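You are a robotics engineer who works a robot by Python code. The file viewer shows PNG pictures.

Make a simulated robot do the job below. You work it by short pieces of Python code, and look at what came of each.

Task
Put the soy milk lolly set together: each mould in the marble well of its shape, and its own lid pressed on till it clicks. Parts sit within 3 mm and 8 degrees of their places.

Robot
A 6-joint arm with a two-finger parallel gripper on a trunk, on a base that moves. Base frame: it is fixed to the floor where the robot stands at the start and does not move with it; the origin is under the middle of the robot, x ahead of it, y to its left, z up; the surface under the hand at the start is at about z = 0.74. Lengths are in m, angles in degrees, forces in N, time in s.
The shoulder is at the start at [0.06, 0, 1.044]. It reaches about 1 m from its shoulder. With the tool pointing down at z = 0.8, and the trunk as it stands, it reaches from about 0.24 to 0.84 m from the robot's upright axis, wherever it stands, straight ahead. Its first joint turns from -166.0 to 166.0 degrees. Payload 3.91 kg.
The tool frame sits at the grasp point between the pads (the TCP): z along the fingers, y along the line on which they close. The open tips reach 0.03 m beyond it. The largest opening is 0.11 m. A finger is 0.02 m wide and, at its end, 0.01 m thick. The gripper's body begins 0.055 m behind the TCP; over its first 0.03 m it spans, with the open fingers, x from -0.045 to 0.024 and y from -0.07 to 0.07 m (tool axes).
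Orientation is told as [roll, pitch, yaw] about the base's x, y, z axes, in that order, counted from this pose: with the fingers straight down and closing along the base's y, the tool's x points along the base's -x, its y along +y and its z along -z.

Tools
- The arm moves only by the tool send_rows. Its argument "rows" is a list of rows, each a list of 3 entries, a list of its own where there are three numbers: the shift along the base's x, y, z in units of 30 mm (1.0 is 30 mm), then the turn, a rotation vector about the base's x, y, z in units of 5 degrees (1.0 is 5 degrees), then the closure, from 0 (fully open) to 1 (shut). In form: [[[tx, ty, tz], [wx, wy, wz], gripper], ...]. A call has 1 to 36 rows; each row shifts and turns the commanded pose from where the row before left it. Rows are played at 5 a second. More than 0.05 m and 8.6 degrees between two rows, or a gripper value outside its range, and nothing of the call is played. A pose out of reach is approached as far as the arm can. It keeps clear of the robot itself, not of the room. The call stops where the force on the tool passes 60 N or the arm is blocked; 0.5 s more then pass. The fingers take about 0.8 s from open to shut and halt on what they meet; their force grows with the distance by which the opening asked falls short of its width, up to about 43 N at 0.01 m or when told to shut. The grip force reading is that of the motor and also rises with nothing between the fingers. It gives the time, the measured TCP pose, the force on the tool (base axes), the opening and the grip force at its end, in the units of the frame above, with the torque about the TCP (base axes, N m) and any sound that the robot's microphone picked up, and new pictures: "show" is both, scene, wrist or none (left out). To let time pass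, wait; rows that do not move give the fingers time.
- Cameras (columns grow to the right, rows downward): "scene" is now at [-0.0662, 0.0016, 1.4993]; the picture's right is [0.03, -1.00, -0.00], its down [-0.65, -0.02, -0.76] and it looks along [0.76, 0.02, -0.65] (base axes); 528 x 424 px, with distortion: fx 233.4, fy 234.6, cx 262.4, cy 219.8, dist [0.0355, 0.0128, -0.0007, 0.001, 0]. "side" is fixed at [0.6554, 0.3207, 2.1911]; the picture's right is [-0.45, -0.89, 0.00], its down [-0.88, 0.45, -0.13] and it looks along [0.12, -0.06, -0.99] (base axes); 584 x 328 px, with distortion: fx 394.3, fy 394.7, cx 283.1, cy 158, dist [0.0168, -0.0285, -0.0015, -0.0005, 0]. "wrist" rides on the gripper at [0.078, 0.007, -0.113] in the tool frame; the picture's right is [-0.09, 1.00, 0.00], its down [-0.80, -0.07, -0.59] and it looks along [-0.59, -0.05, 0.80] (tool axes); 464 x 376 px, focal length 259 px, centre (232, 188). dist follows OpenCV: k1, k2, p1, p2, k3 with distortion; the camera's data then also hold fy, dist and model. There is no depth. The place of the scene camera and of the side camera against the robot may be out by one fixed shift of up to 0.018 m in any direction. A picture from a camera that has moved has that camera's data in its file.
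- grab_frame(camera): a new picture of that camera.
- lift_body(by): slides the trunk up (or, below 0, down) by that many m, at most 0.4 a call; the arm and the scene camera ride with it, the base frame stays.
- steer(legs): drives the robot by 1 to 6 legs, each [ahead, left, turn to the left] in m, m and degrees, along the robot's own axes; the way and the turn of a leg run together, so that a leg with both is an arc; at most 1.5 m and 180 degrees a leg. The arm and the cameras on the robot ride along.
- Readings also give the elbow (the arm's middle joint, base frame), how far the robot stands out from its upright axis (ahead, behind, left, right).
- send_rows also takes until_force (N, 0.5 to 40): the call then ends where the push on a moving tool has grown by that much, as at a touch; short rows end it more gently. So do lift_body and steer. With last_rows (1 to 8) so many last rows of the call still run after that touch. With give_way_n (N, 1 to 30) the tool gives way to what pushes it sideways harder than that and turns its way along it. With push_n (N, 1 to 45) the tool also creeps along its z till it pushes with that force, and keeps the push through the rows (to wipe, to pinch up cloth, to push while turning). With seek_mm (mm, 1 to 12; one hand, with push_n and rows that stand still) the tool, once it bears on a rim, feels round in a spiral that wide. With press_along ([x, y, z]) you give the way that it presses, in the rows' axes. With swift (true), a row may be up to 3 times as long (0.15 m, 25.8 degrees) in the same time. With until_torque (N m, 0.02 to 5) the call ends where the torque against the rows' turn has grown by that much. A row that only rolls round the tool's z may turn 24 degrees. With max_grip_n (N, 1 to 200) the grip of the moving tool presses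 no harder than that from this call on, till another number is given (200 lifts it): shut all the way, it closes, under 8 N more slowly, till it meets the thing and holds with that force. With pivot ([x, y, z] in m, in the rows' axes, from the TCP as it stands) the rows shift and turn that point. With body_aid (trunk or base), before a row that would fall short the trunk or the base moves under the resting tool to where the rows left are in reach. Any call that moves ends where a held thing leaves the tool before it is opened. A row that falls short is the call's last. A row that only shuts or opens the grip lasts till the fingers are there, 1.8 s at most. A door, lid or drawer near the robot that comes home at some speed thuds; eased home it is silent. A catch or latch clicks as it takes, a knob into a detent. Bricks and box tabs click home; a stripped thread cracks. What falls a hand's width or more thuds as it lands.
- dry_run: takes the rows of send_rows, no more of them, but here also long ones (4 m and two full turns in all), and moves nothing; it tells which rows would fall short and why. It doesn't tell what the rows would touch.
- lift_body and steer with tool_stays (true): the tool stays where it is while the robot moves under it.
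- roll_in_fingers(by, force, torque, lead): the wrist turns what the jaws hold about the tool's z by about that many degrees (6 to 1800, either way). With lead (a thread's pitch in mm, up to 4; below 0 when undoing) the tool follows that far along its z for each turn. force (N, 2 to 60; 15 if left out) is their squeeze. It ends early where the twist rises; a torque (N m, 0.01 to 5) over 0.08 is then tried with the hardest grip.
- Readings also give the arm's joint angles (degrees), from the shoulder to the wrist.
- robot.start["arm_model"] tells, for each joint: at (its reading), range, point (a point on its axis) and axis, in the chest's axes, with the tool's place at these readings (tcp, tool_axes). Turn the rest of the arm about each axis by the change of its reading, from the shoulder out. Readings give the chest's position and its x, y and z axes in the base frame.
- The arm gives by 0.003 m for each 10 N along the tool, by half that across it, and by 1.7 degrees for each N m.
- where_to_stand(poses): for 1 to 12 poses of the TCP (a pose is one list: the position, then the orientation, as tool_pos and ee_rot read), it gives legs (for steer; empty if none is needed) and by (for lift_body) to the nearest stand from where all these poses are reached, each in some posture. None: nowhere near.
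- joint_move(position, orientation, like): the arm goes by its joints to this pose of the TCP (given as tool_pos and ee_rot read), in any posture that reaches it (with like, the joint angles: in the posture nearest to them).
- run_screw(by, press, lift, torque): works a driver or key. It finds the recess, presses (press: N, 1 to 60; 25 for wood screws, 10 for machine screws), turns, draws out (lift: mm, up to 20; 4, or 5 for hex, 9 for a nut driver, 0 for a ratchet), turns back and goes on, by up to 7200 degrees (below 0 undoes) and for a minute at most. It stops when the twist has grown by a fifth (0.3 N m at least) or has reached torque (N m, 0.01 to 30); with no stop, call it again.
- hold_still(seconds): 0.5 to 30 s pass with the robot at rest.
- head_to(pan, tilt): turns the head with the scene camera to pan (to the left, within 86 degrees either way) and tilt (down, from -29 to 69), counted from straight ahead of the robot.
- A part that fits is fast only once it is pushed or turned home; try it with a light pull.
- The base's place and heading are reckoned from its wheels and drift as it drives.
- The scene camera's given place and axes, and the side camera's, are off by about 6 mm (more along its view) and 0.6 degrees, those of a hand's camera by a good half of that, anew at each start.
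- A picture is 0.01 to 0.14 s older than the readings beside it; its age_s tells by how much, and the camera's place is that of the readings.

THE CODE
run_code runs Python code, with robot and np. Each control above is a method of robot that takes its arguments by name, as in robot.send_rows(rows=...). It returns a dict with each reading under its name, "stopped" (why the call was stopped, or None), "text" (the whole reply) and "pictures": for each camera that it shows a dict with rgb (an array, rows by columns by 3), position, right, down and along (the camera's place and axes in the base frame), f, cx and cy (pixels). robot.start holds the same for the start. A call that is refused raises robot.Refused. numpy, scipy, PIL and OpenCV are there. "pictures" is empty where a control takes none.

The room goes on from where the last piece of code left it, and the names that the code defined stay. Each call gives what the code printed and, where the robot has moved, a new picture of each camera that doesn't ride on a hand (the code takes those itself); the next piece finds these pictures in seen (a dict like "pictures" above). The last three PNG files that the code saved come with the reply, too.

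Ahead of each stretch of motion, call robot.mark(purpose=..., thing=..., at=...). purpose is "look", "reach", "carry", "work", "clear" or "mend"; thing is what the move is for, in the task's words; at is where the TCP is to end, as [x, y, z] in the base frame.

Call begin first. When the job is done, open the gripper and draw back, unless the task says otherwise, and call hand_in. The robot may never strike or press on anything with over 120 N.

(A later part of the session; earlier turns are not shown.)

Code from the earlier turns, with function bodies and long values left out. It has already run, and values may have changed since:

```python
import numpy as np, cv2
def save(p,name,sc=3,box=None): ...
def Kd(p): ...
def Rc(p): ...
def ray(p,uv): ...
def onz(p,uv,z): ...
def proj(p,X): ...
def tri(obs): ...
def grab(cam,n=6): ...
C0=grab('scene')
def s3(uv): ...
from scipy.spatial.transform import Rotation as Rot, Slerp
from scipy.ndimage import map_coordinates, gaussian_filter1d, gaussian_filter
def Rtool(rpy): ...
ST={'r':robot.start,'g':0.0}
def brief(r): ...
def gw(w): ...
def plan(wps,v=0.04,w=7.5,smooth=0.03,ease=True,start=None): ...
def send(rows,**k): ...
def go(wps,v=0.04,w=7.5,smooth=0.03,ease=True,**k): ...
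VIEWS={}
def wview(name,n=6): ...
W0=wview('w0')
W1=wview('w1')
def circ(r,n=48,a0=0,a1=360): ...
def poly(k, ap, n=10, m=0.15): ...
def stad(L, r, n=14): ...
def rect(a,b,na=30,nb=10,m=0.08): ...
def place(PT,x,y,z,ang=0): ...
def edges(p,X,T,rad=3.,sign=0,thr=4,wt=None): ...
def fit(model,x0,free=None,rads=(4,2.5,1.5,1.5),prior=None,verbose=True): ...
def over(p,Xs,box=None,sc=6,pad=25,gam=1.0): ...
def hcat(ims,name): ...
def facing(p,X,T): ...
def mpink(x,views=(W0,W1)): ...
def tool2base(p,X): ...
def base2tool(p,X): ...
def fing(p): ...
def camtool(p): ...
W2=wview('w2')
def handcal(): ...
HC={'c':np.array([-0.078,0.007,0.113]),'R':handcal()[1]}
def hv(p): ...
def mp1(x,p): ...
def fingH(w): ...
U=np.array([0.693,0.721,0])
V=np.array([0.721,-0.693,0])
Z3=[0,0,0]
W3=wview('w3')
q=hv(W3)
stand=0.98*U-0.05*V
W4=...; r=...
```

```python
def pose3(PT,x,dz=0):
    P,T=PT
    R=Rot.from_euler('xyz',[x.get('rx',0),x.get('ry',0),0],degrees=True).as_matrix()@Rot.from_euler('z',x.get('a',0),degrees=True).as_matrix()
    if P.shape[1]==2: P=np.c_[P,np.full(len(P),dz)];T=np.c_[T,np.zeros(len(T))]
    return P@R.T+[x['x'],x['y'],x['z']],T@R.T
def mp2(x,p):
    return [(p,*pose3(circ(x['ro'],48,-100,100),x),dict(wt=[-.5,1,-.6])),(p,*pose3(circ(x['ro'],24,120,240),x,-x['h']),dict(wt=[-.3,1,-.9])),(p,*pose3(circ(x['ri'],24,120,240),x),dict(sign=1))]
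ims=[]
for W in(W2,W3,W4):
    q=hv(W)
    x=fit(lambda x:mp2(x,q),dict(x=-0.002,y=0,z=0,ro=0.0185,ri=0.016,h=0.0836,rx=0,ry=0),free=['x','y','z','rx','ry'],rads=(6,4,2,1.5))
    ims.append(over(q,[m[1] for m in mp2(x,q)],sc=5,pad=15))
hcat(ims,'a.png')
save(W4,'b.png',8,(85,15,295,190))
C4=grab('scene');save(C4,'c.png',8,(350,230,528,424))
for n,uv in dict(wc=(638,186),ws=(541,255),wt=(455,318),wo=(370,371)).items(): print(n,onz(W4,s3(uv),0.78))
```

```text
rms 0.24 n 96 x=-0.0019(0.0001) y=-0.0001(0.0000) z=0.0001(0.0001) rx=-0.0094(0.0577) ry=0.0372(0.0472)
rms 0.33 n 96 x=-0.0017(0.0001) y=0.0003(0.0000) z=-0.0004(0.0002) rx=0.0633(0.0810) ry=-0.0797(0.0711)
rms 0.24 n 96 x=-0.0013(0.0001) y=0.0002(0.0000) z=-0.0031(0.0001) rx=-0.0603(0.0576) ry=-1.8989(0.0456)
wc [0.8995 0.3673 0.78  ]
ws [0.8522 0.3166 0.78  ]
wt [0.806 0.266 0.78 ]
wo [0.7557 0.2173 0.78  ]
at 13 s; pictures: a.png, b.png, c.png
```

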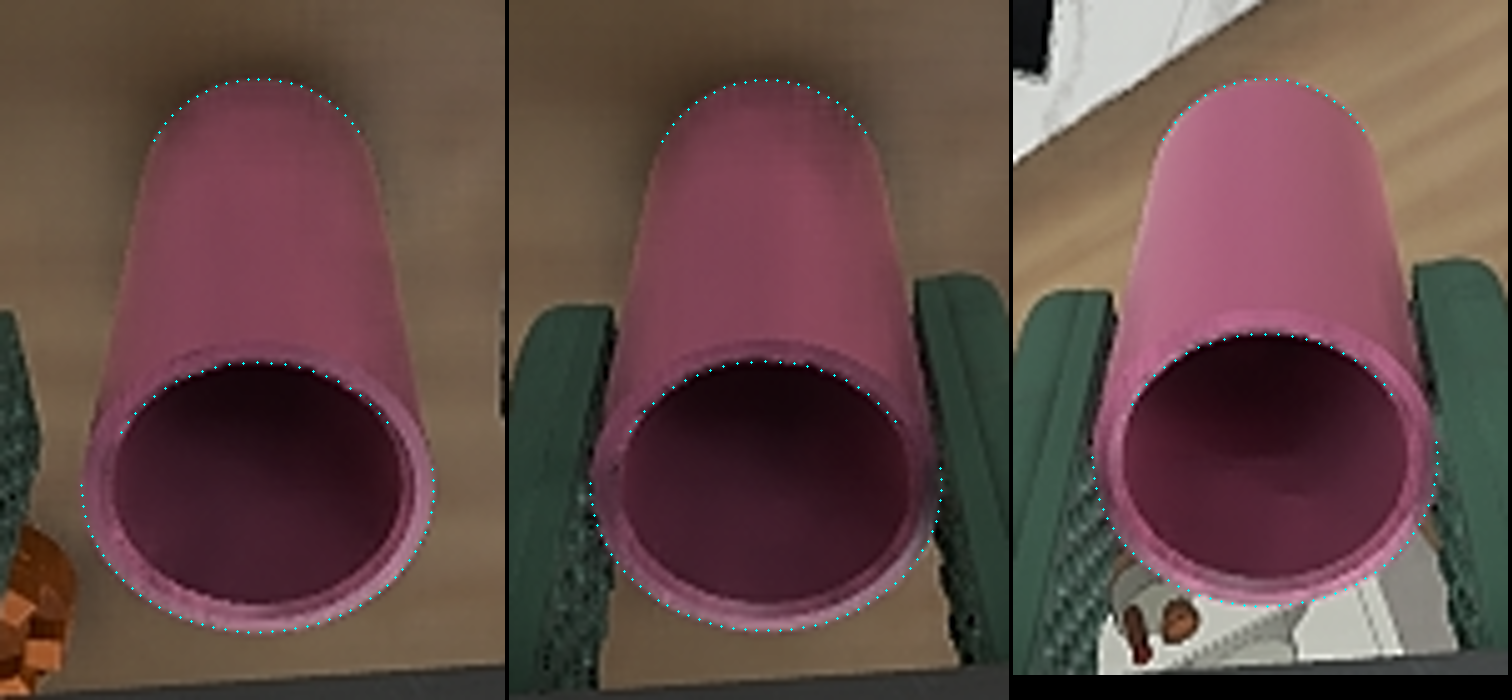

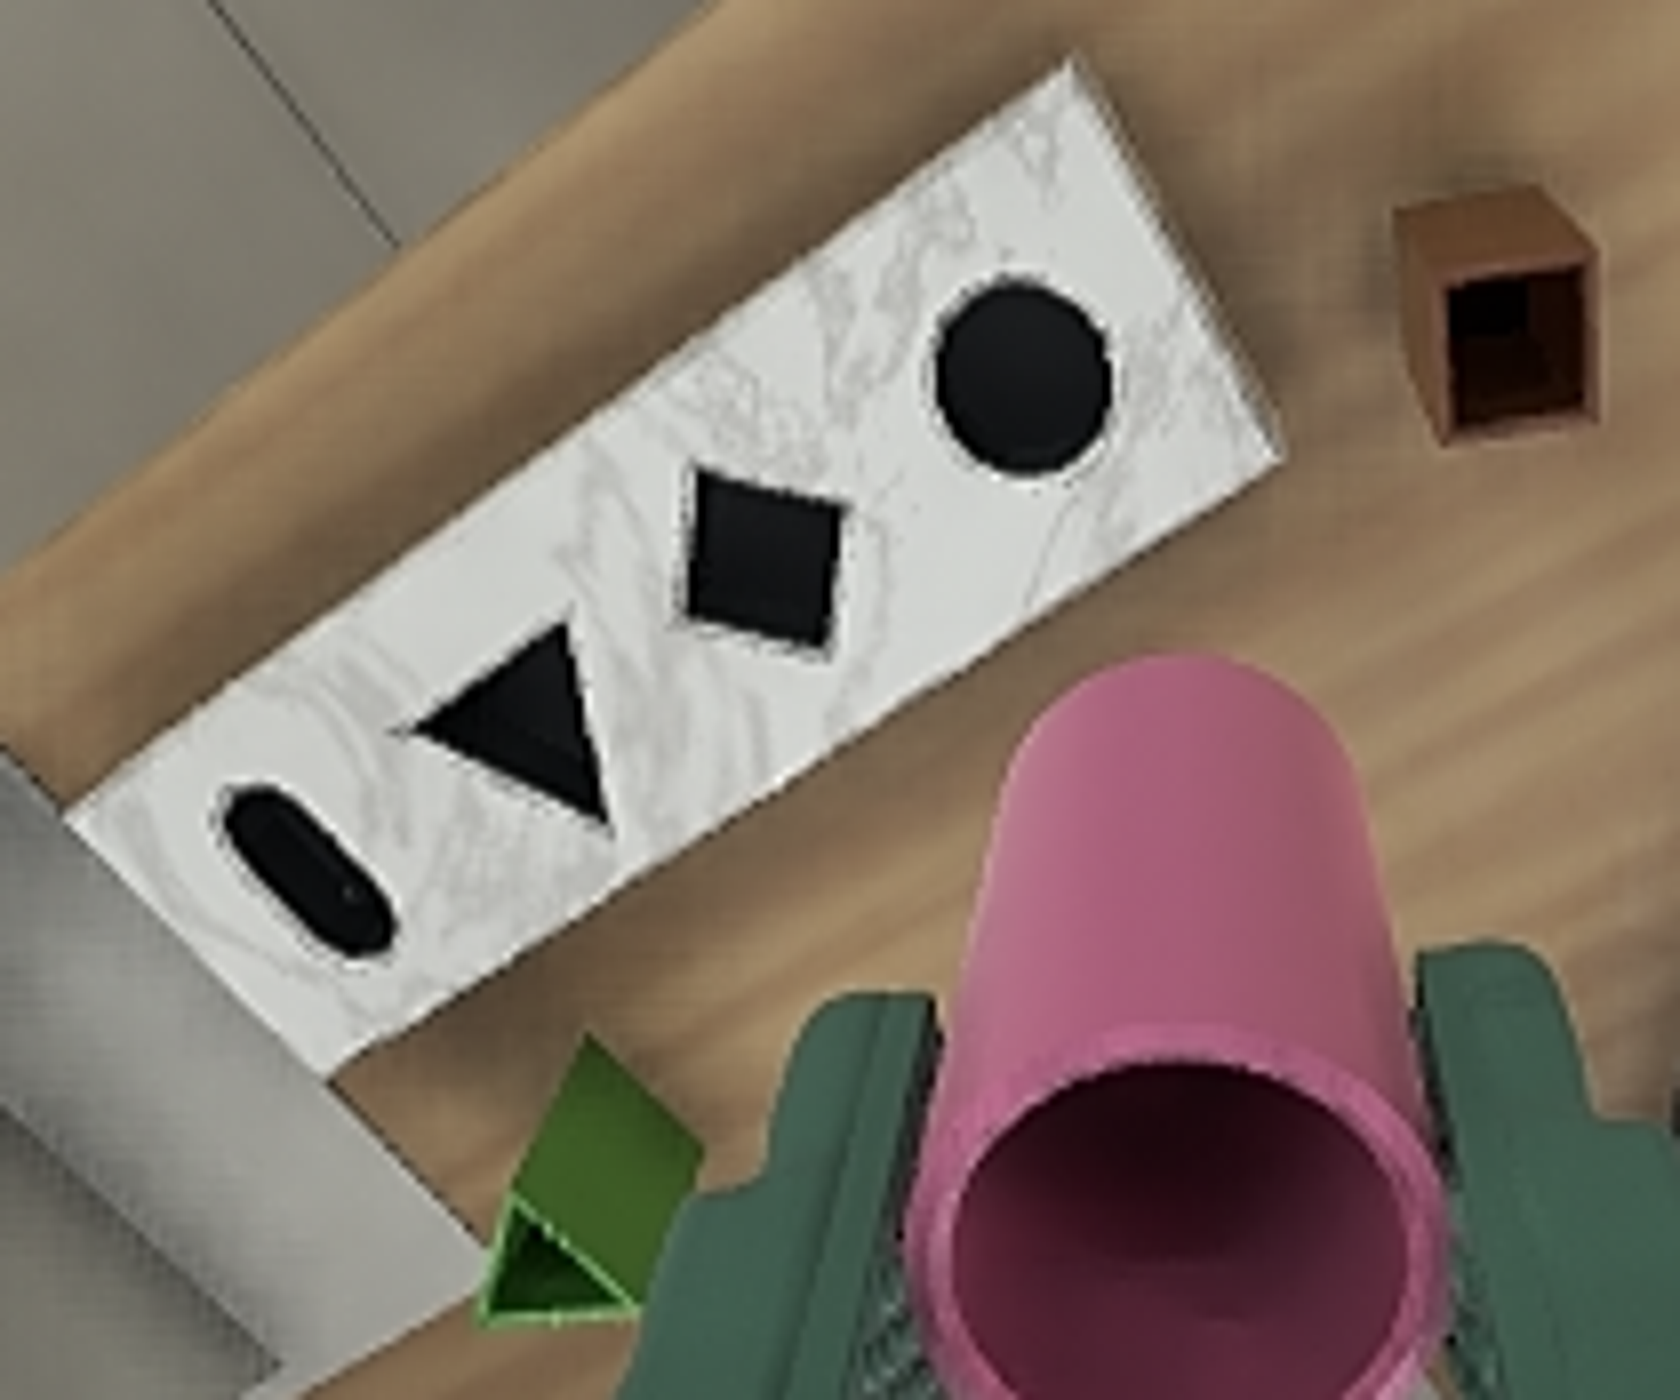

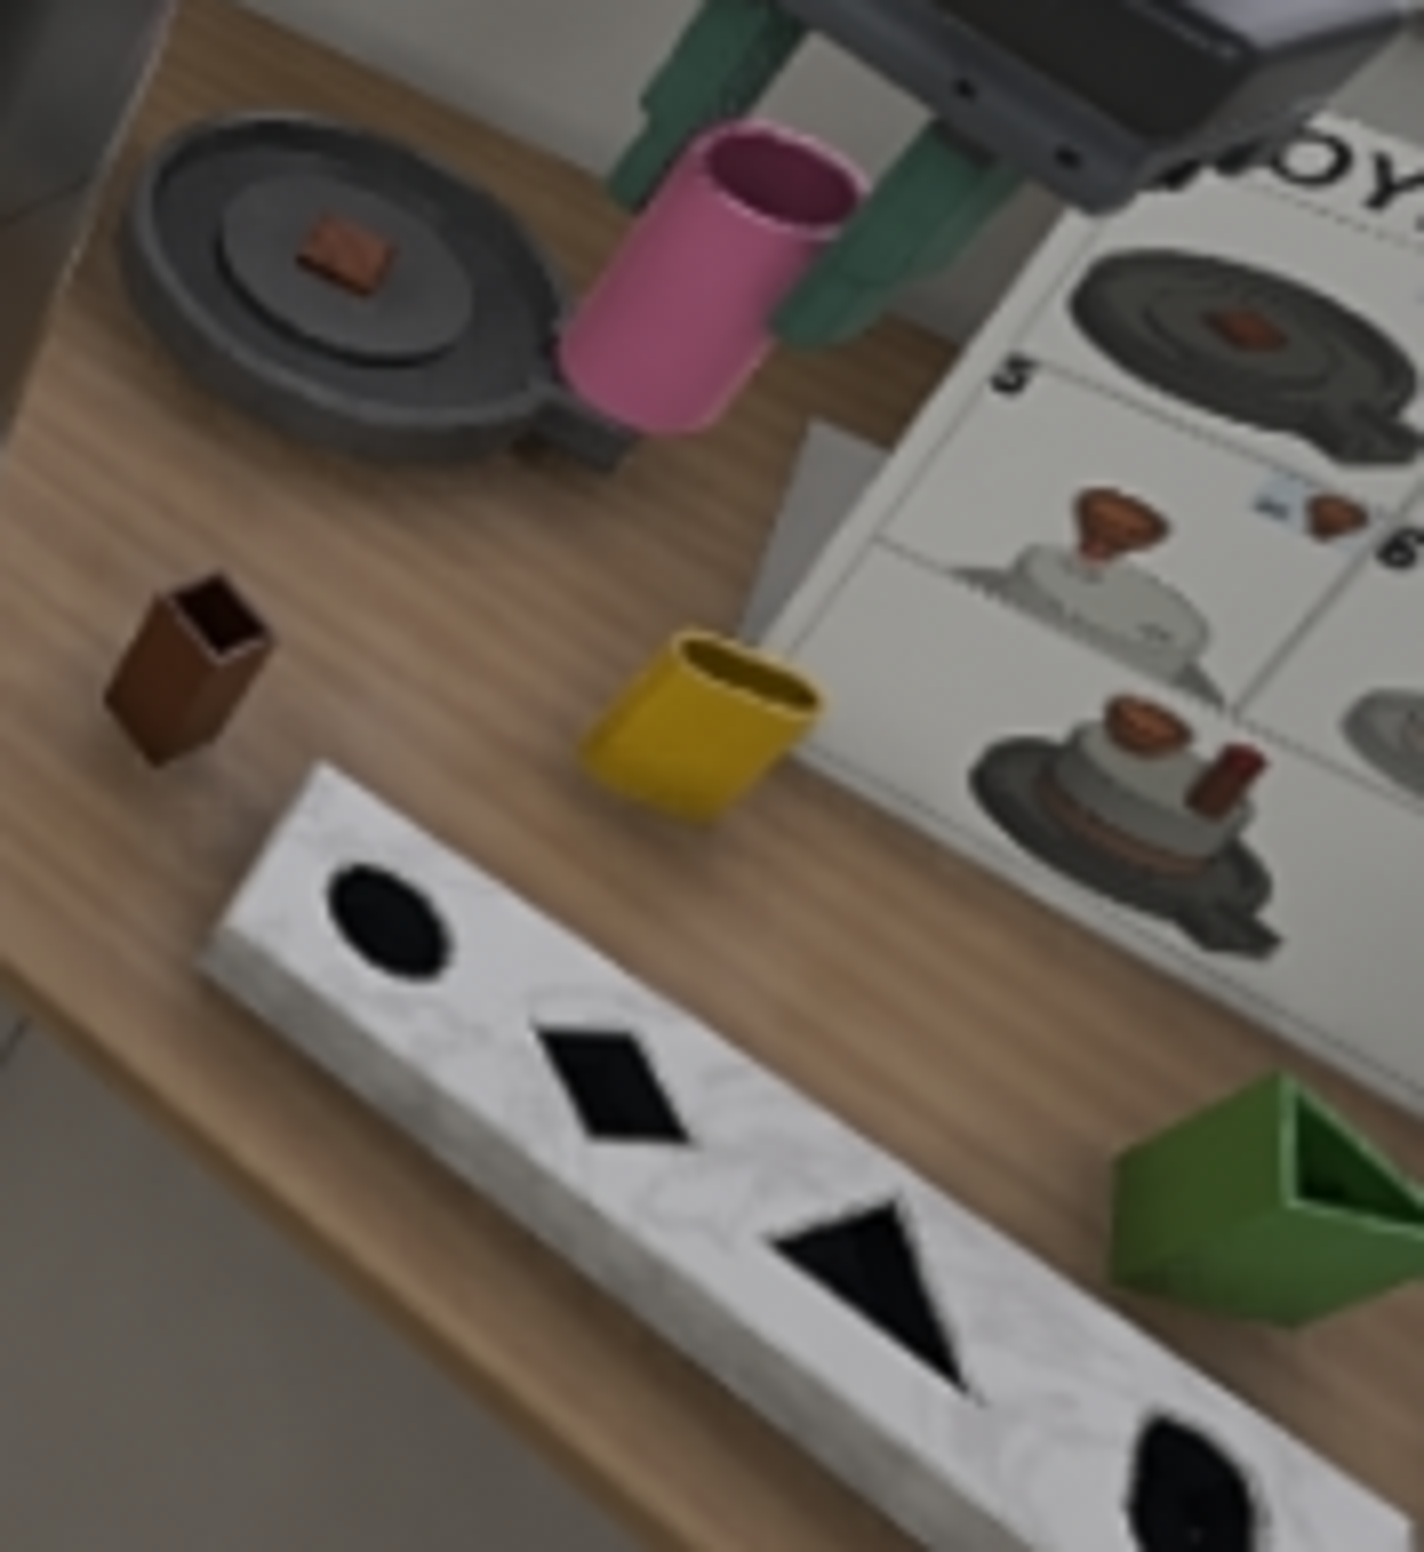

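```python
def plan(wps,v=0.04,w=7.5,smooth=0.03,ease=True,tilt=(0,0)):
    r=ST['r']
    y0=r['ee_rot'][2]
    y0=y0+360*round((ST.get('yaw',y0)-y0)/360)
    P=np.array([np.r_[r['tool_pos'],y0,ST['g']]]+[np.r_[p,y,g] for p,y,g in wps],float)
    d=np.diff(P,axis=0)
    seg=np.maximum(np.maximum(np.linalg.norm(d[:,:3],axis=1)/v,np.abs(d[:,3])/w),1e-3)
    T=np.r_[0,np.cumsum(seg)]
    tt=np.linspace(0,T[-1],600)
    Q=np.stack([np.interp(tt,T,P[:,i]) for i in range(5)],1)
    if len(wps)>1 and smooth>0:
        sg=smooth/v/2/(tt[1]-tt[0]); m=599
        E=np.r_[2*Q[0]-Q[m:0:-1],Q,2*Q[-1]-Q[-2:-m-2:-1]]
        Q=gaussian_filter1d(E,sg,axis=0)[m:m+600]
    n=int(np.ceil(T[-1]+(1.0 if ease and T[-1]>1 else 0)))
    wts=np.ones(n)
    if ease and n>=3: wts[0]=wts[-1]=0.5
    s=np.r_[0,np.cumsum(wts)]/wts.sum()*T[-1]
    Z=np.stack([np.interp(s,tt,Q[:,i]) for i in range(5)],1)
    t0=np.array(r['ee_rot'][:2],float);t1=np.array(tilt,float)
    t0=np.where(np.abs(t0-t1)<0.25,t1,t0)
    Rs=[Rot.from_euler('xyz',[*(t0+(t1-t0)*i/n),Z[i,3]],degrees=True) for i in range(n+1)]
    rows=[[((Z[i+1,:3]-Z[i,:3])/0.03).tolist(),((Rs[i+1]*Rs[i].inv()).as_rotvec(degrees=True)/5).tolist(),float(np.clip(round(Z[i+1,4],4),0,1))] for i in range(n)]
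    return rows,Z
def go(wps,v=0.04,w=7.5,smooth=0.03,ease=True,tilt=(0,0),**k):
    rows,Z=plan(wps,v,w,smooth,ease,tilt)
    for i in range(0,len(rows),36):
        r=send(rows[i:i+36],**k)
        if r['stopped']: break
    ST['yaw']=wps[-1][1]
    brief(r); return r
def wells(x):
    d=np.array([np.cos(np.radians(x['ab'])),np.sin(np.radians(x['ab']))]);c=np.array([x['bx'],x['by']])
    cs=[c+d*x['pitch']*k for k in(1.5,.5,-.5,-1.5)]
    return cs,[place(circ(x['wr']),*cs[0],x['bz']),place(poly(4,x['ws']),*cs[1],x['bz'],x['ab']+45+x['as']),place(poly(3,x['wt'],14),*cs[2],x['bz'],x['ab']+90+x['at']),place(stad(x['wL'],x['wo']),*cs[3],x['bz'],x['ab']+x['ao'])]
def mblock(x,views): return [(p,X,T,dict(sign=1,thr=30)) for p in views for X,T in wells(x)[1]]
xb=dict(bx=0.828,by=0.292,bz=0.78,ab=46,pitch=0.07,wr=0.0195,ws=0.017,wt=0.015,wL=0.015,wo=0.012,at=0,ao=0,**{'as':0})
xb=fit(lambda x:mblock(x,[W4]),xb,free=[k for k in xb if k!='bz'])
print(wells(xb)[0])
c=wells(xb)[0][0]
robot.mark(purpose='carry',thing='pink round mould',at=[float(c[0]),float(c[1]),0.83])
r=go([([c[0],c[1],0.895],-70,1.0)],v=0.045,tilt=(0,2.0))
W5=wview('w5');save(W5,'a.png',3)
q=hv(W5)
x=fit(lambda x:mp2(x,q),dict(x=-0.002,y=0,z=0,ro=0.0185,ri=0.016,h=0.0836,rx=0,ry=0),free=['x','y','z','rx','ry'],rads=(6,4,2,1.5))
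```

```text
rms 0.19 n 186 bx=0.8283(0.0000) by=0.2914(0.0000) ab=46.3497(0.0308) pitch=0.0691(0.0000) wr=0.0186(0.0000) ws=0.0159(0.0001) wt=0.0139(0.0001) wL=0.0123(0.0001) wo=0.0112(0.0001) at=0.3270(0.2619) ao=0.6146(0.4260) as=0.4475(0.3804)
[array([0.8998, 0.3665]), array([0.8521, 0.3164]), array([0.8044, 0.2664]), array([0.7567, 0.2164])]
{'time': 15.3, 'stopped': None, 'tool_pos': [0.9012, 0.3659, 0.8943], 'ee_rot': [-0.2, 1.9, -70.1], 'ft_force': [0.7, 0.1, -0.2], 'wrist_torque': [0.0, 0.0, -0.06], 'gripper_width': 0.0356, 'gripper_force': 24.5, 'joint angles': [55.6, 38.6, 0.0, 102.2, 0.2, 41.0, 14.1], 'robot x, y, heading': [0.6609, 0.7479, -0.4], 'chest position': [0.6643, 0.7423, 1.045]}
  extra {"joints allow a turn about the tool's z of": [160.0, -180.0]}
rms 0.33 n 96 x=-0.0015(0.0001) y=0.0004(0.0001) z=-0.0029(0.0002) rx=-0.0893(0.0834) ry=-1.8953(0.0643)
at 15 s; pictures: scene, side, a.png
```

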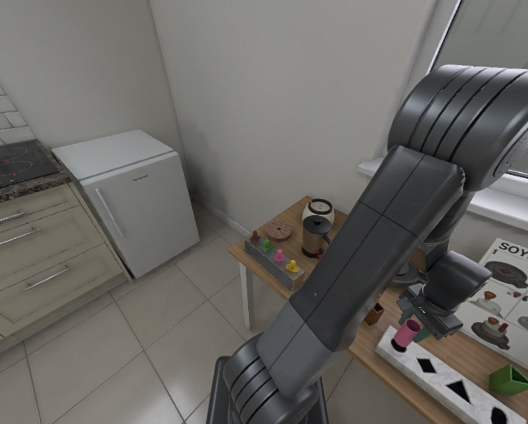

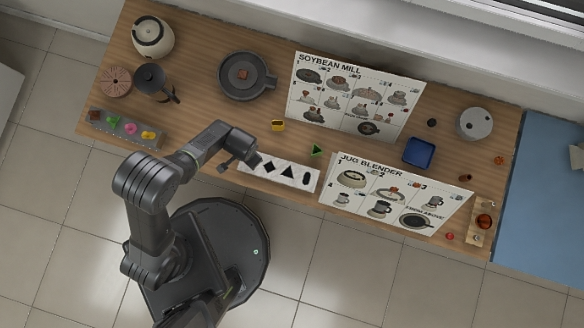

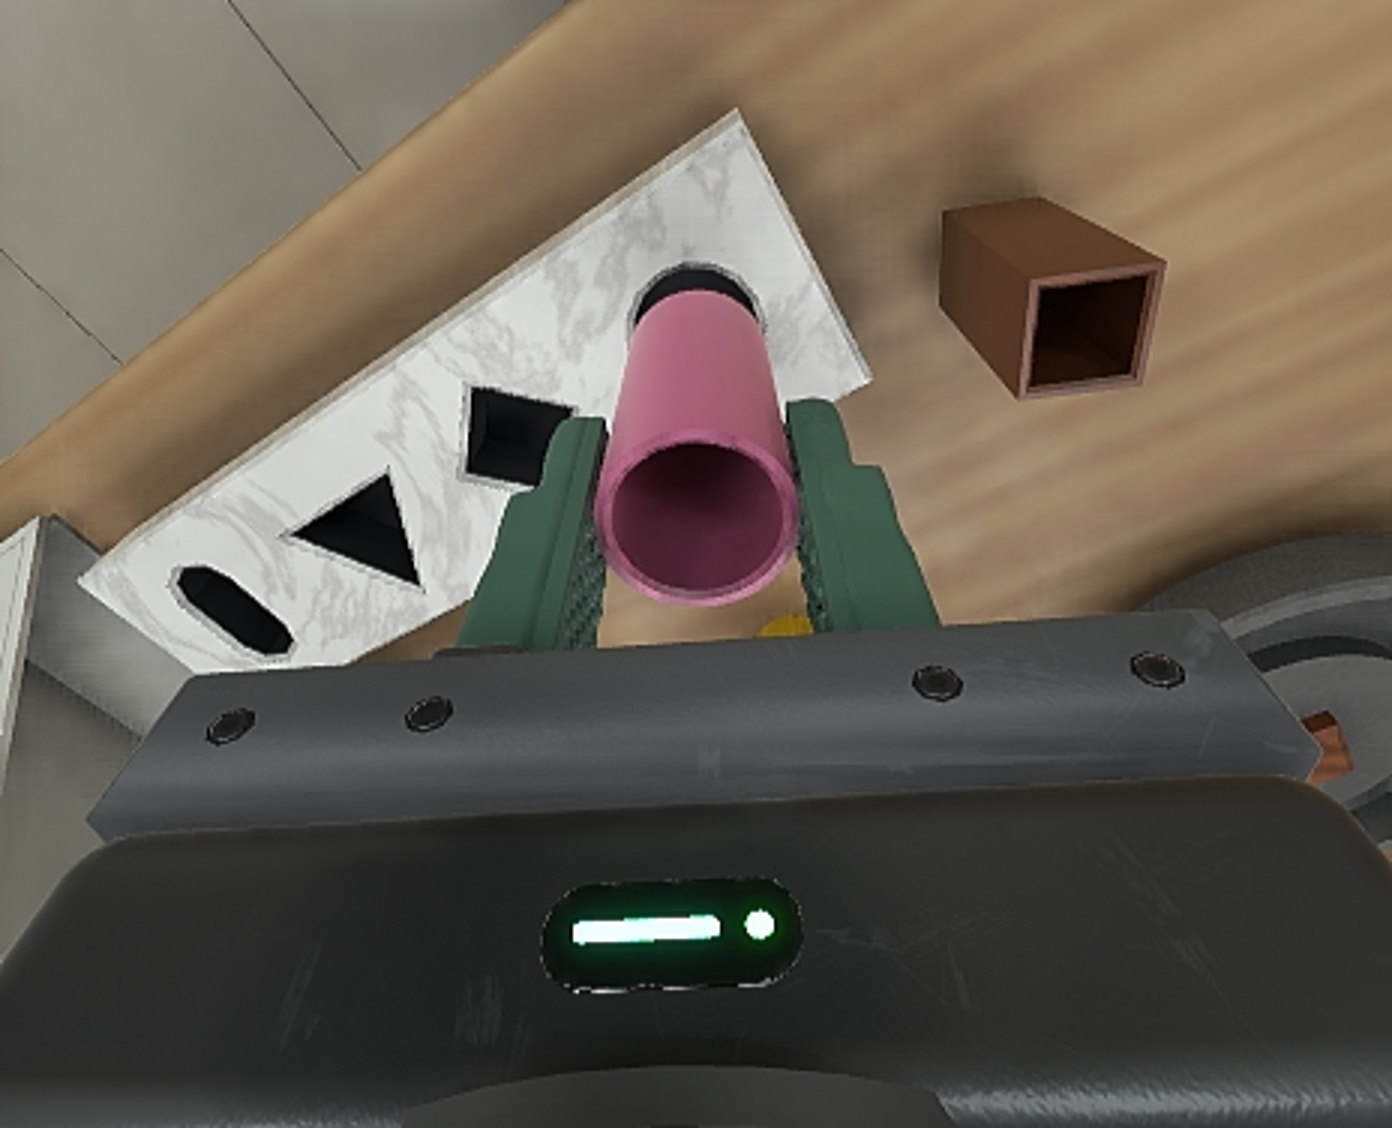

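```python
print(handcal()[0].mean(0),handcal()[0].std(0))
HC0={'c':np.array([-0.078,0.007,0.113]),'R':handcal()[1]}
HC=dict(HC0)
def hand(p):
    Ra=Rot.from_euler('xyz',p['rot'],degrees=True).as_matrix();Rb=Rc(p)@HC0['R'].T
    Rh=Rot.from_matrix([Ra,Rb]).mean().as_matrix()
    return (p['tp']+p['position']-Rh@HC0['c'])/2,Rh
def fv(p,d=(0,0,0),dr=(0,0,0),hc=None):
    hc=hc or HC
    if 'hand' not in p: p['hand']=hand(p)
    t,Rh=p['hand'];t=t+np.array(d);Rh=Rot.from_rotvec(dr,degrees=True).as_matrix()@Rh
    q=dict(p);q['position']=t+Rh@hc['c'];q['right'],q['down'],q['along']=(Rh@hc['R']).T;q['t']=t;q['Rh']=Rh;return q
def bodymask(w,extra=2):
    m=np.zeros((376,464),np.uint8)
    cv2.fillPoly(m,[np.array([(0,320),(28,272),(62,224),(404,201),(442,248),(464,285),(464,376),(0,376)],np.int32)],1)
    q=hv(W0)
    for sg in(1,-1):
        for z0,z1,th in((-0.031,-0.008,0.011),(-0.009,0.05,0.018)):
            P=[[a,sg*(w/2+b),z] for a in(-.011,.011) for b in(0,th) for z in(z0,z1)]
            cv2.fillConvexPoly(m,cv2.convexHull(proj(q,P).round().astype(np.int32)),1)
    return cv2.dilate(m,np.ones((2*extra+1,2*extra+1),np.uint8))>0
def greymask(p):
    im=p['rgb'].astype(float);ch=im.max(2)-im.min(2)
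    return bodymask(p['gw'])|(cv2.dilate((ch>22).astype(np.uint8),np.ones((5,5),np.uint8))>0)
def withm(p,m): q=dict(p);q['mask']=m;return q
G4=withm(fv(W4),greymask(W4));G5=withm(fv(W5),greymask(W5))
xb=fit(lambda x:mblock(x,[G4,G5]),xb,rads=(6,4,2,1.5))
print(wells(xb)[0])
hcat([over(G5,[m[0] for m in wells(xb)[1]],sc=6,pad=10)],'a.png')
save(W5,'b.png',14,(195,75,270,130))
Xb=pose3((np.zeros((1,2)),np.zeros((1,2))),x,-x['h'])[0][0]
print('bottom',G5['t']+G5['Rh']@Xb,'top',G5['t']+G5['Rh']@np.array([x['x'],x['y'],x['z']]),G5['t'])
```

```text
[-0.0781  0.007   0.1139] [0.0012 0.0008 0.0008]
rms 0.41 n 322 bx=0.8281(0.0001) by=0.2900(0.0002) bz=0.7759(0.0004) ab=46.7561(0.0515) pitch=0.0695(0.0001) wr=0.0187(0.0001) ws=0.0156(0.0001) wt=0.0140(0.0001) wL=0.0123(0.0002) wo=0.0112(0.0001) at=-0.2346(0.4305) ao=0.3910(0.5844) as=0.1720(0.6560)
[array([0.8995, 0.3659]), array([0.8519, 0.3153]), array([0.8043, 0.2647]), array([0.7567, 0.2141])]
bottom [0.9006 0.3676 0.8085] top [0.9011 0.3678 0.8921] [0.9013 0.3662 0.8949]
at 15 s; pictures: a.png, b.png
```

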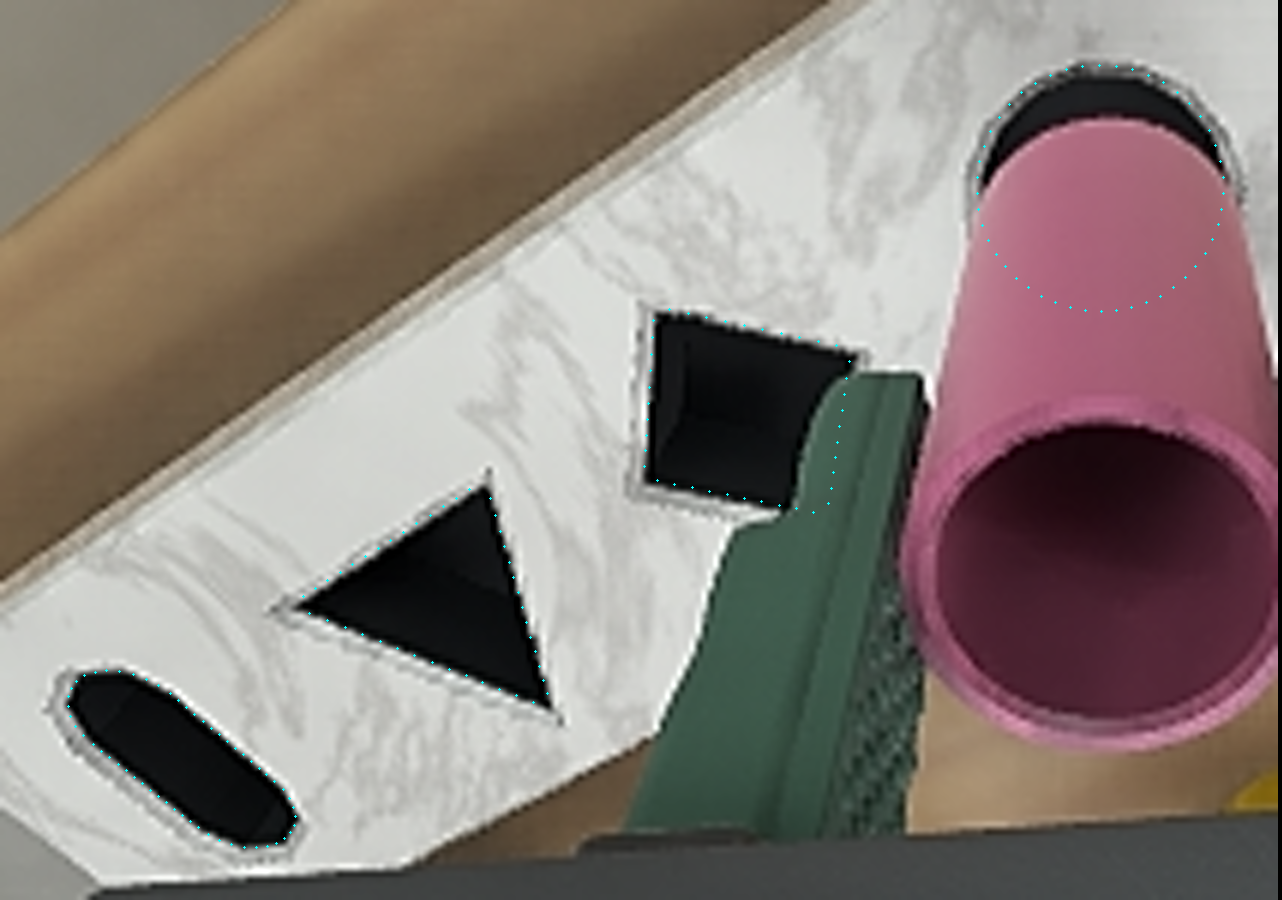

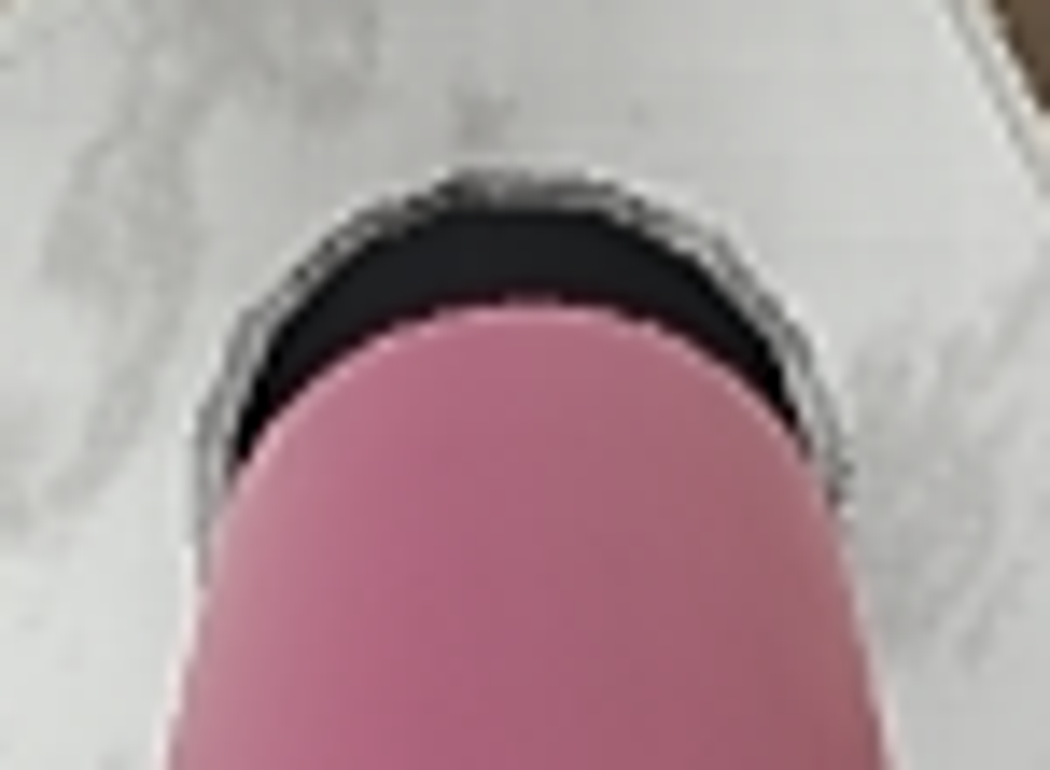

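```python
def hcx(x): return {'c':HC0['c']+[x.get('cx',0),x.get('cy',0),x.get('cz',0)],'R':Rot.from_rotvec([x.get('crx',0),x.get('cry',0),x.get('crz',0)],degrees=True).as_matrix()@HC0['R']}
def vx(x,name):
    return fv(VIEWS[name],[x.get(name+k,0) for k in('_x','_y','_z')],[x.get(name+k,0) for k in('_rx','_ry','_rz')],hcx(x))
def vprior(names,k=2.0):
    pr={}
    for n in names:
        for a in'xyz': pr[n+'_'+a]=(0,0.0006*k);pr[n+'_r'+a]=(0,0.08*k)
    return pr
cprior={**{'c'+a:(0,0.003) for a in'xyz'},**{'cr'+a:(0,0.5) for a in'xyz'}}
W4['mask']=greymask(W4);W5['mask']=greymask(W5)&~cv2.circle(np.zeros((376,464),np.uint8),(232,100),30,1,-1).astype(bool)
pr={**vprior(['w4','w5']),**cprior}
def mb(x):
    M=mblock(x,[vx(x,'w4'),vx(x,'w5')])
    p,X,T,o=M[4];o=dict(o,use=facing(G5,*wells(xb)[1][0])>0.3,rad=2.5);M[4]=(p,X,T,o);return M
xb2=fit(mb,{**xb,**{k:0. for k in pr}},prior=pr,rads=(3,2,1.2,1.2))
print(wells(xb2)[0])
G=vx(xb2,'w5')
hcat([over(G,[m[0] for m in wells(xb2)[1]],sc=6,pad=10)],'a.png')
G.pop('mask')
xm=fit(lambda x:mp2(x,G),dict(x=0.9011,y=0.3678,z=0.8921,a=-70,ro=0.0185,ri=0.016,h=0.0836,rx=0,ry=0),free=['x','y','z','rx','ry'])
print('bottom',pose3((np.zeros((1,2)),np.zeros((1,2))),xm,-xm['h'])[0][0])
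```

```text
rms 0.17 n 334 bx=0.8287(0.0007) by=0.2873(0.0007) bz=0.7745(0.0008) ab=46.4329(0.0883) pitch=0.0700(0.0001) wr=0.0188(0.0000) ws=0.0161(0.0000) wt=0.0141(0.0000) wL=0.0125(0.0001) wo=0.0113(0.0000) at=0.1168(0.1242) ao=0.1260(0.2345) as=0.1174(0.2068) w4_x=0.0001(0.0002) w4_rx=-0.0181(0.0270) w4_y=-0.0002(0.0002) w4_ry=-0.0196(0.0265) w4_z=0.0000(0.0002) w4_rz=0.0022(0.0232) w5_x=-0.0001(0.0002) w5_rx=0.0032(0.0258) w5_y=0.0002(0.0002) w5_ry=0.0081(0.0260) w5_z=-0.0000(0.0002) w5_rz=0.0002(0.0233) cx=0.0000(0.0005) cy=0.0000(0.0005) cz=-0.0000(0.0005) crx=0.0527(0.0484) cry=-0.2885(0.0707) crz=0.0210(0.0841)
[array([0.9011, 0.3634]), array([0.8528, 0.3126]), array([0.8046, 0.2619]), array([0.7564, 0.2112])]
rms 0.34 n 96 x=0.9011(0.0001) y=0.3676(0.0001) z=0.8924(0.0002) rx=-0.3609(0.0682) ry=0.1793(0.0809)
bottom [0.9008 0.367  0.8088]
at 15 s; pictures: a.png
```

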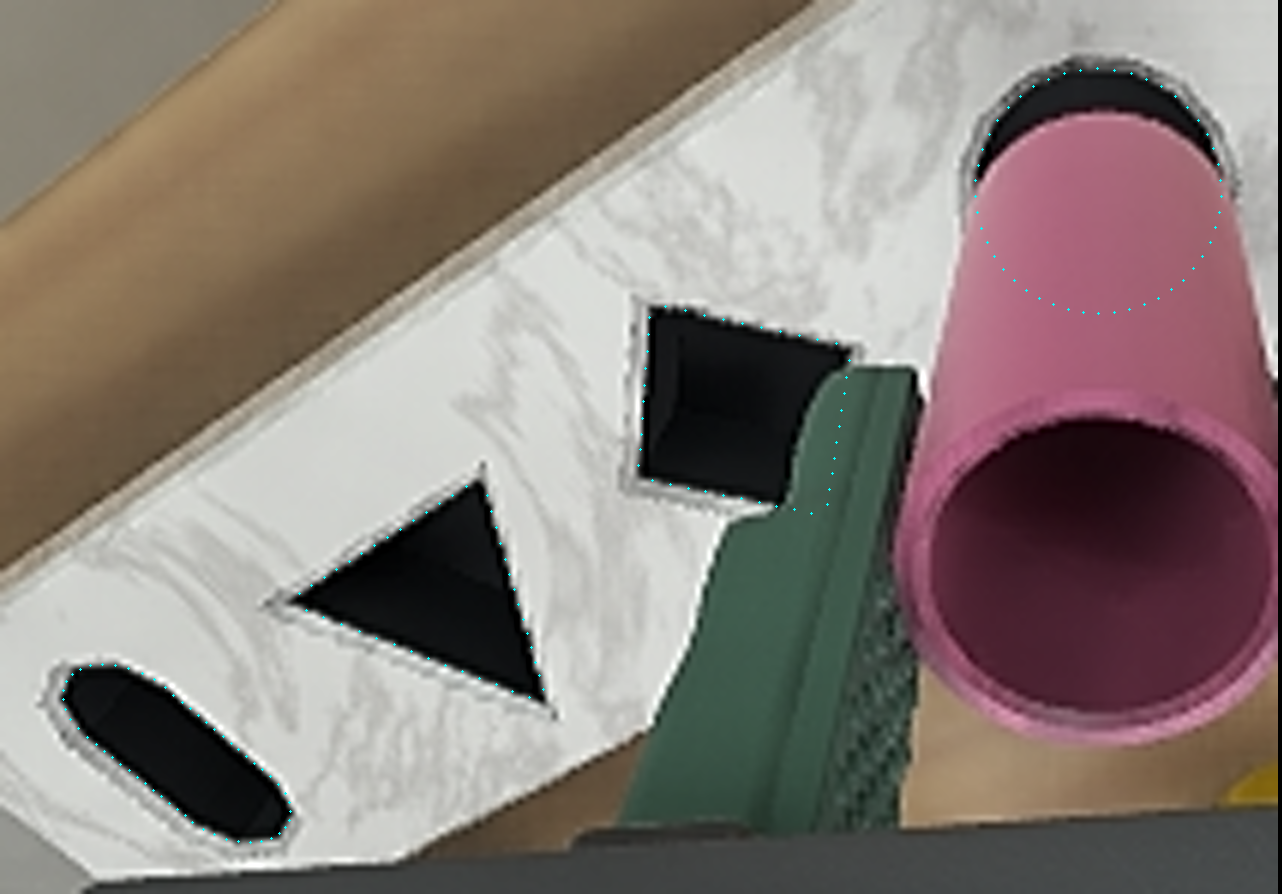

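```python
HC=hcx(xb2)
BK={k:xb2[k] for k in xb}
def rel(d,g=None,dyaw=0,v=0.02,rot=None,**k):
    d=np.array(d,float);g=ST['g'] if g is None else g
    n=max(1,int(np.ceil(max(np.linalg.norm(d)/v,abs(dyaw)/7.5))))
    rv=np.array([0,0,dyaw],float)+(0 if rot is None else np.array(rot))
    r=send([[(d/n/0.03).tolist(),(rv/n/5).tolist(),g]]*n,**k);ST['yaw']=ST['yaw']+dyaw;brief(r);return r
r=rel([0.0005,-0.004,-0.027],v=0.015)
W6=wview('w6');G=fv(W6)
save(W6,'a.png',14,(195,75,270,130))
xm=fit(lambda x:mp2(x,G),dict(xm,y=xm['y']-0.004,z=xm['z']-0.027),free=['x','y','z','rx','ry'])
print('bottom',pose3((np.zeros((1,2)),np.zeros((1,2))),xm,-xm['h'])[0][0])
Gm=withm(G,greymask(W6))
b6=fit(lambda x:mblock(x,[Gm]),BK,free=['bx','by','bz']);print(wells(b6)[0])
hcat([over(G,[m[0] for m in wells(b6)[1]],sc=6,pad=10)],'b.png')
```

```text
{'time': 16.0, 'stopped': None, 'tool_pos': [0.901, 0.3627, 0.8675], 'ee_rot': [-0.2, 1.9, -70.1], 'ft_force': [0.7, -0.6, 0.3], 'wrist_torque': [0.0, 0.01, 0.0], 'gripper_width': 0.0356, 'gripper_force': 24.6, 'joint angles': [55.9, 42.5, 0.0, 102.1, 0.2, 37.4, 13.8], 'robot x, y, heading': [0.6609, 0.7479, -0.4], 'chest position': [0.665, 0.7432, 1.0437]}
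  extra {"joints allow a turn about the tool's z of": [160.0, -180.0]}
rms 0.41 n 96 x=0.9007(0.0001) y=0.3640(0.0001) z=0.8652(0.0002) rx=-0.2388(0.0836) ry=0.0718(0.0975)
bottom [0.9006 0.3637 0.7816]
rms 0.50 n 105 bx=0.8288(0.0002) by=0.2884(0.0003) bz=0.7758(0.0004)
[array([0.9012, 0.3644]), array([0.853 , 0.3137]), array([0.8047, 0.263 ]), array([0.7565, 0.2123])]
at 16 s; pictures: scene, side, a.png, b.png
```

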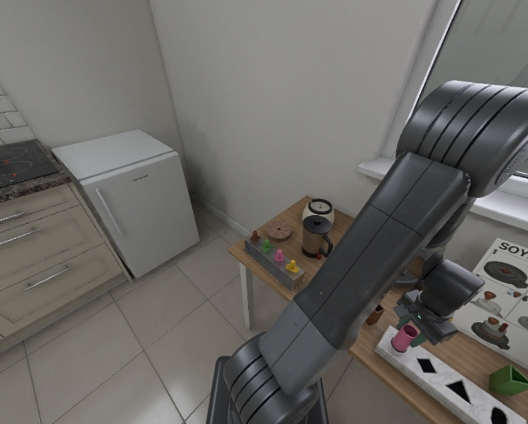

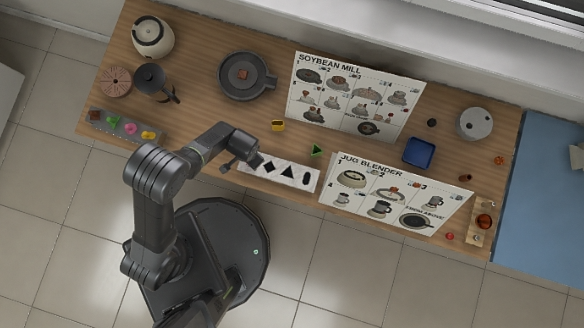

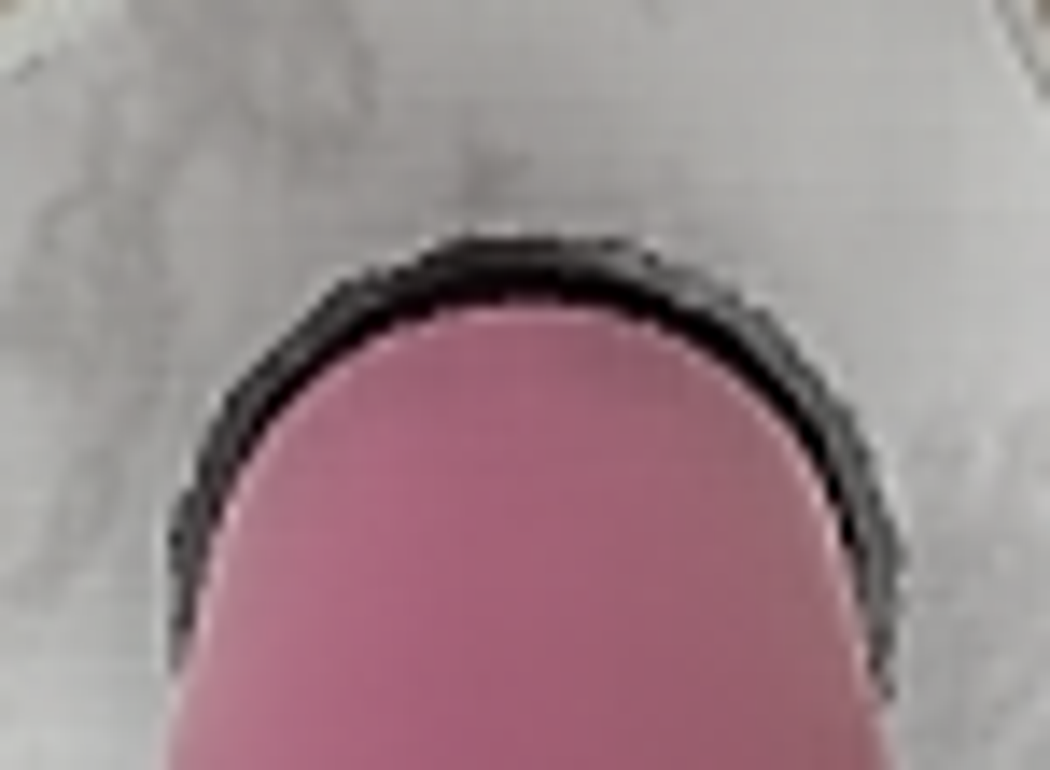

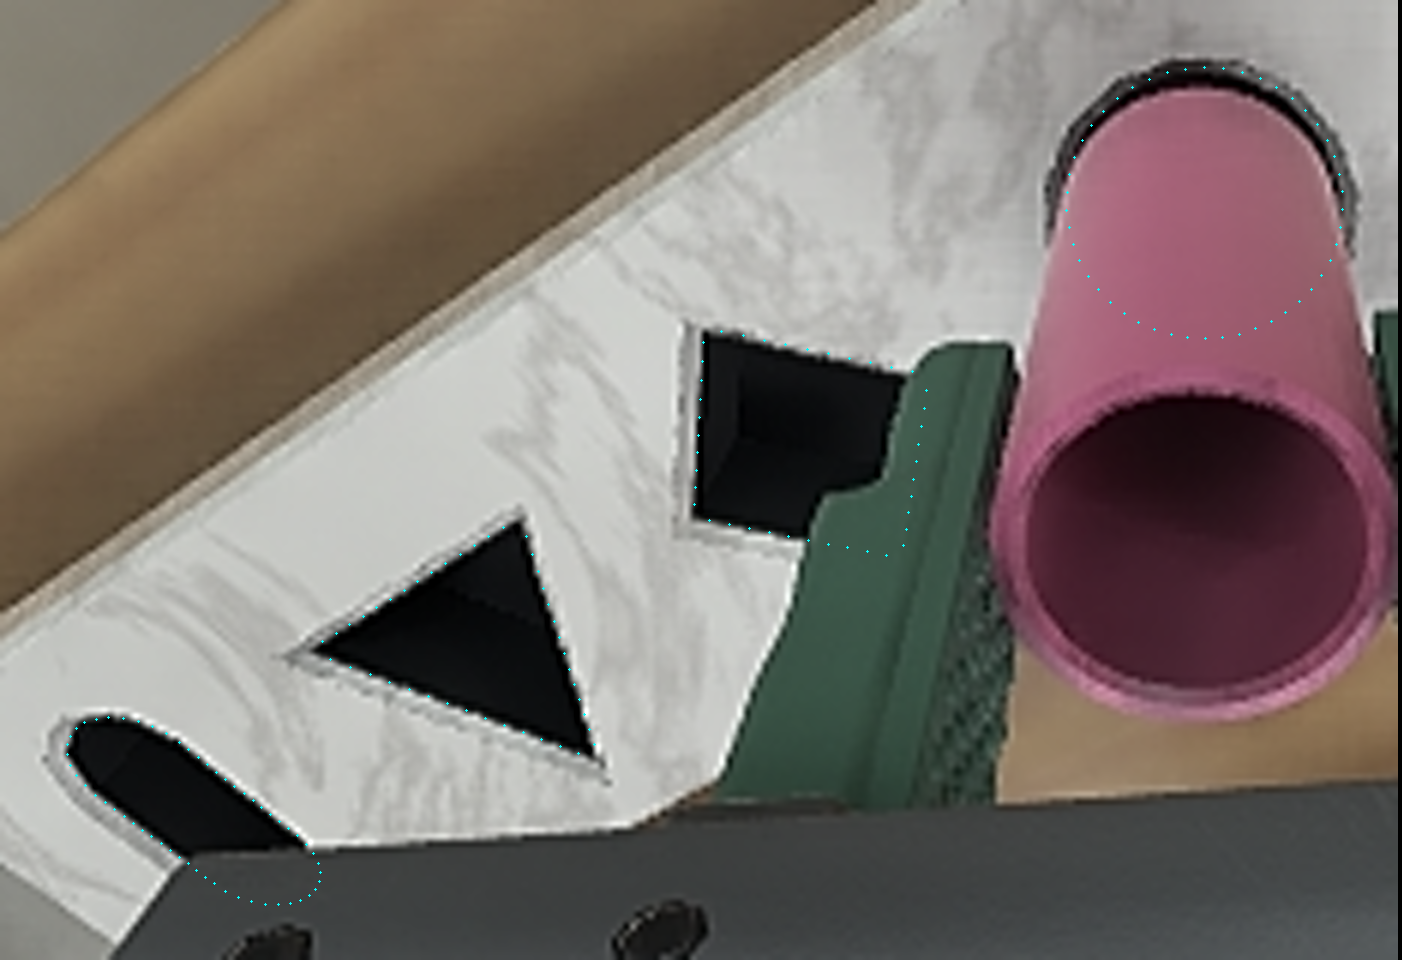

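```python
r=rel([0.0002,0,-0.050],v=0.005,until_force=5)
W7=wview('w7');G=fv(W7)
save(W7,'a.png',3)
xm=fit(lambda x:mp2(x,G),dict(xm,z=G['t'][2]-0.002),free=['x','y','z','rx','ry'])
print(r['text'])
```

```text
{'time': 18.3, 'stopped': "stopped in row 9: the force on the tool changed by as much as was asked; the commanded pose now lies on the row's line, as far along as the tool got", 'tool_pos': [0.9019, 0.3623, 0.8346], 'ee_rot': [-0.2, 1.8, -70.1], 'ft_force': [0.2, -1.0, 0.4], 'wrist_torque': [-0.06, -0.05, 0.0], 'gripper_width': 0.0356, 'gripper_force': 24.5, 'joint angles': [56.0, 46.8, 0.0, 102.3, 0.3, 32.6, 13.6], 'robot x, y, heading': [0.6609, 0.7479, -0.4], 'chest position': [0.665, 0.7433, 1.0436]}
  extra {"joints allow a turn about the tool's z of": [160.0, -180.0], 'stopped in row 9': "the force on the tool changed by as much as was asked; the commanded pose now lies on the row's line, as far along as the tool got"}
rms 0.40 n 71 x=0.9019(0.0001) y=0.3625(0.0003) z=0.8311(0.0005) rx=-1.7425(0.5464) ry=-0.7351(0.5828)
time: 18.3
tool_pos: [0.9019, 0.3623, 0.8346]
ee_rot: [-0.2, 1.8, -70.1]
ft_force: [0.2, -1.0, 0.4]
wrist_torque: [-0.06, -0.05, 0.0]
gripper_width: 0.0356
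gripper_force: 24.5
joint angles: [56.0, 46.8, 0.0, 102.3, 0.3, 32.6, 13.6]
elbow: [0.8782, 0.5116, 1.3745]
joints allow a turn about the tool's z of: [160.0, -180.0]
trunk travel left (down, up): [-0.459, 0.081]
robot x, y, heading: [0.6609, 0.7479, -0.4]
stands out: [0.354, 0.28, 0.28, 0.437]
chest position: [0.665, 0.7433, 1.0436]
chest axes: [[1.0, -0.0057, -0.0005], [0.0057, 1.0, 0.0016], [0.0005, -0.0016, 1.0]]
head pan, tilt: [1.6, 40.3]
stopped in row 9: the force on the tool changed by as much as was asked; the commanded pose now lies on the row's line, as far along as the tool got
at 18 s; pictures: scene, side, a.png
```

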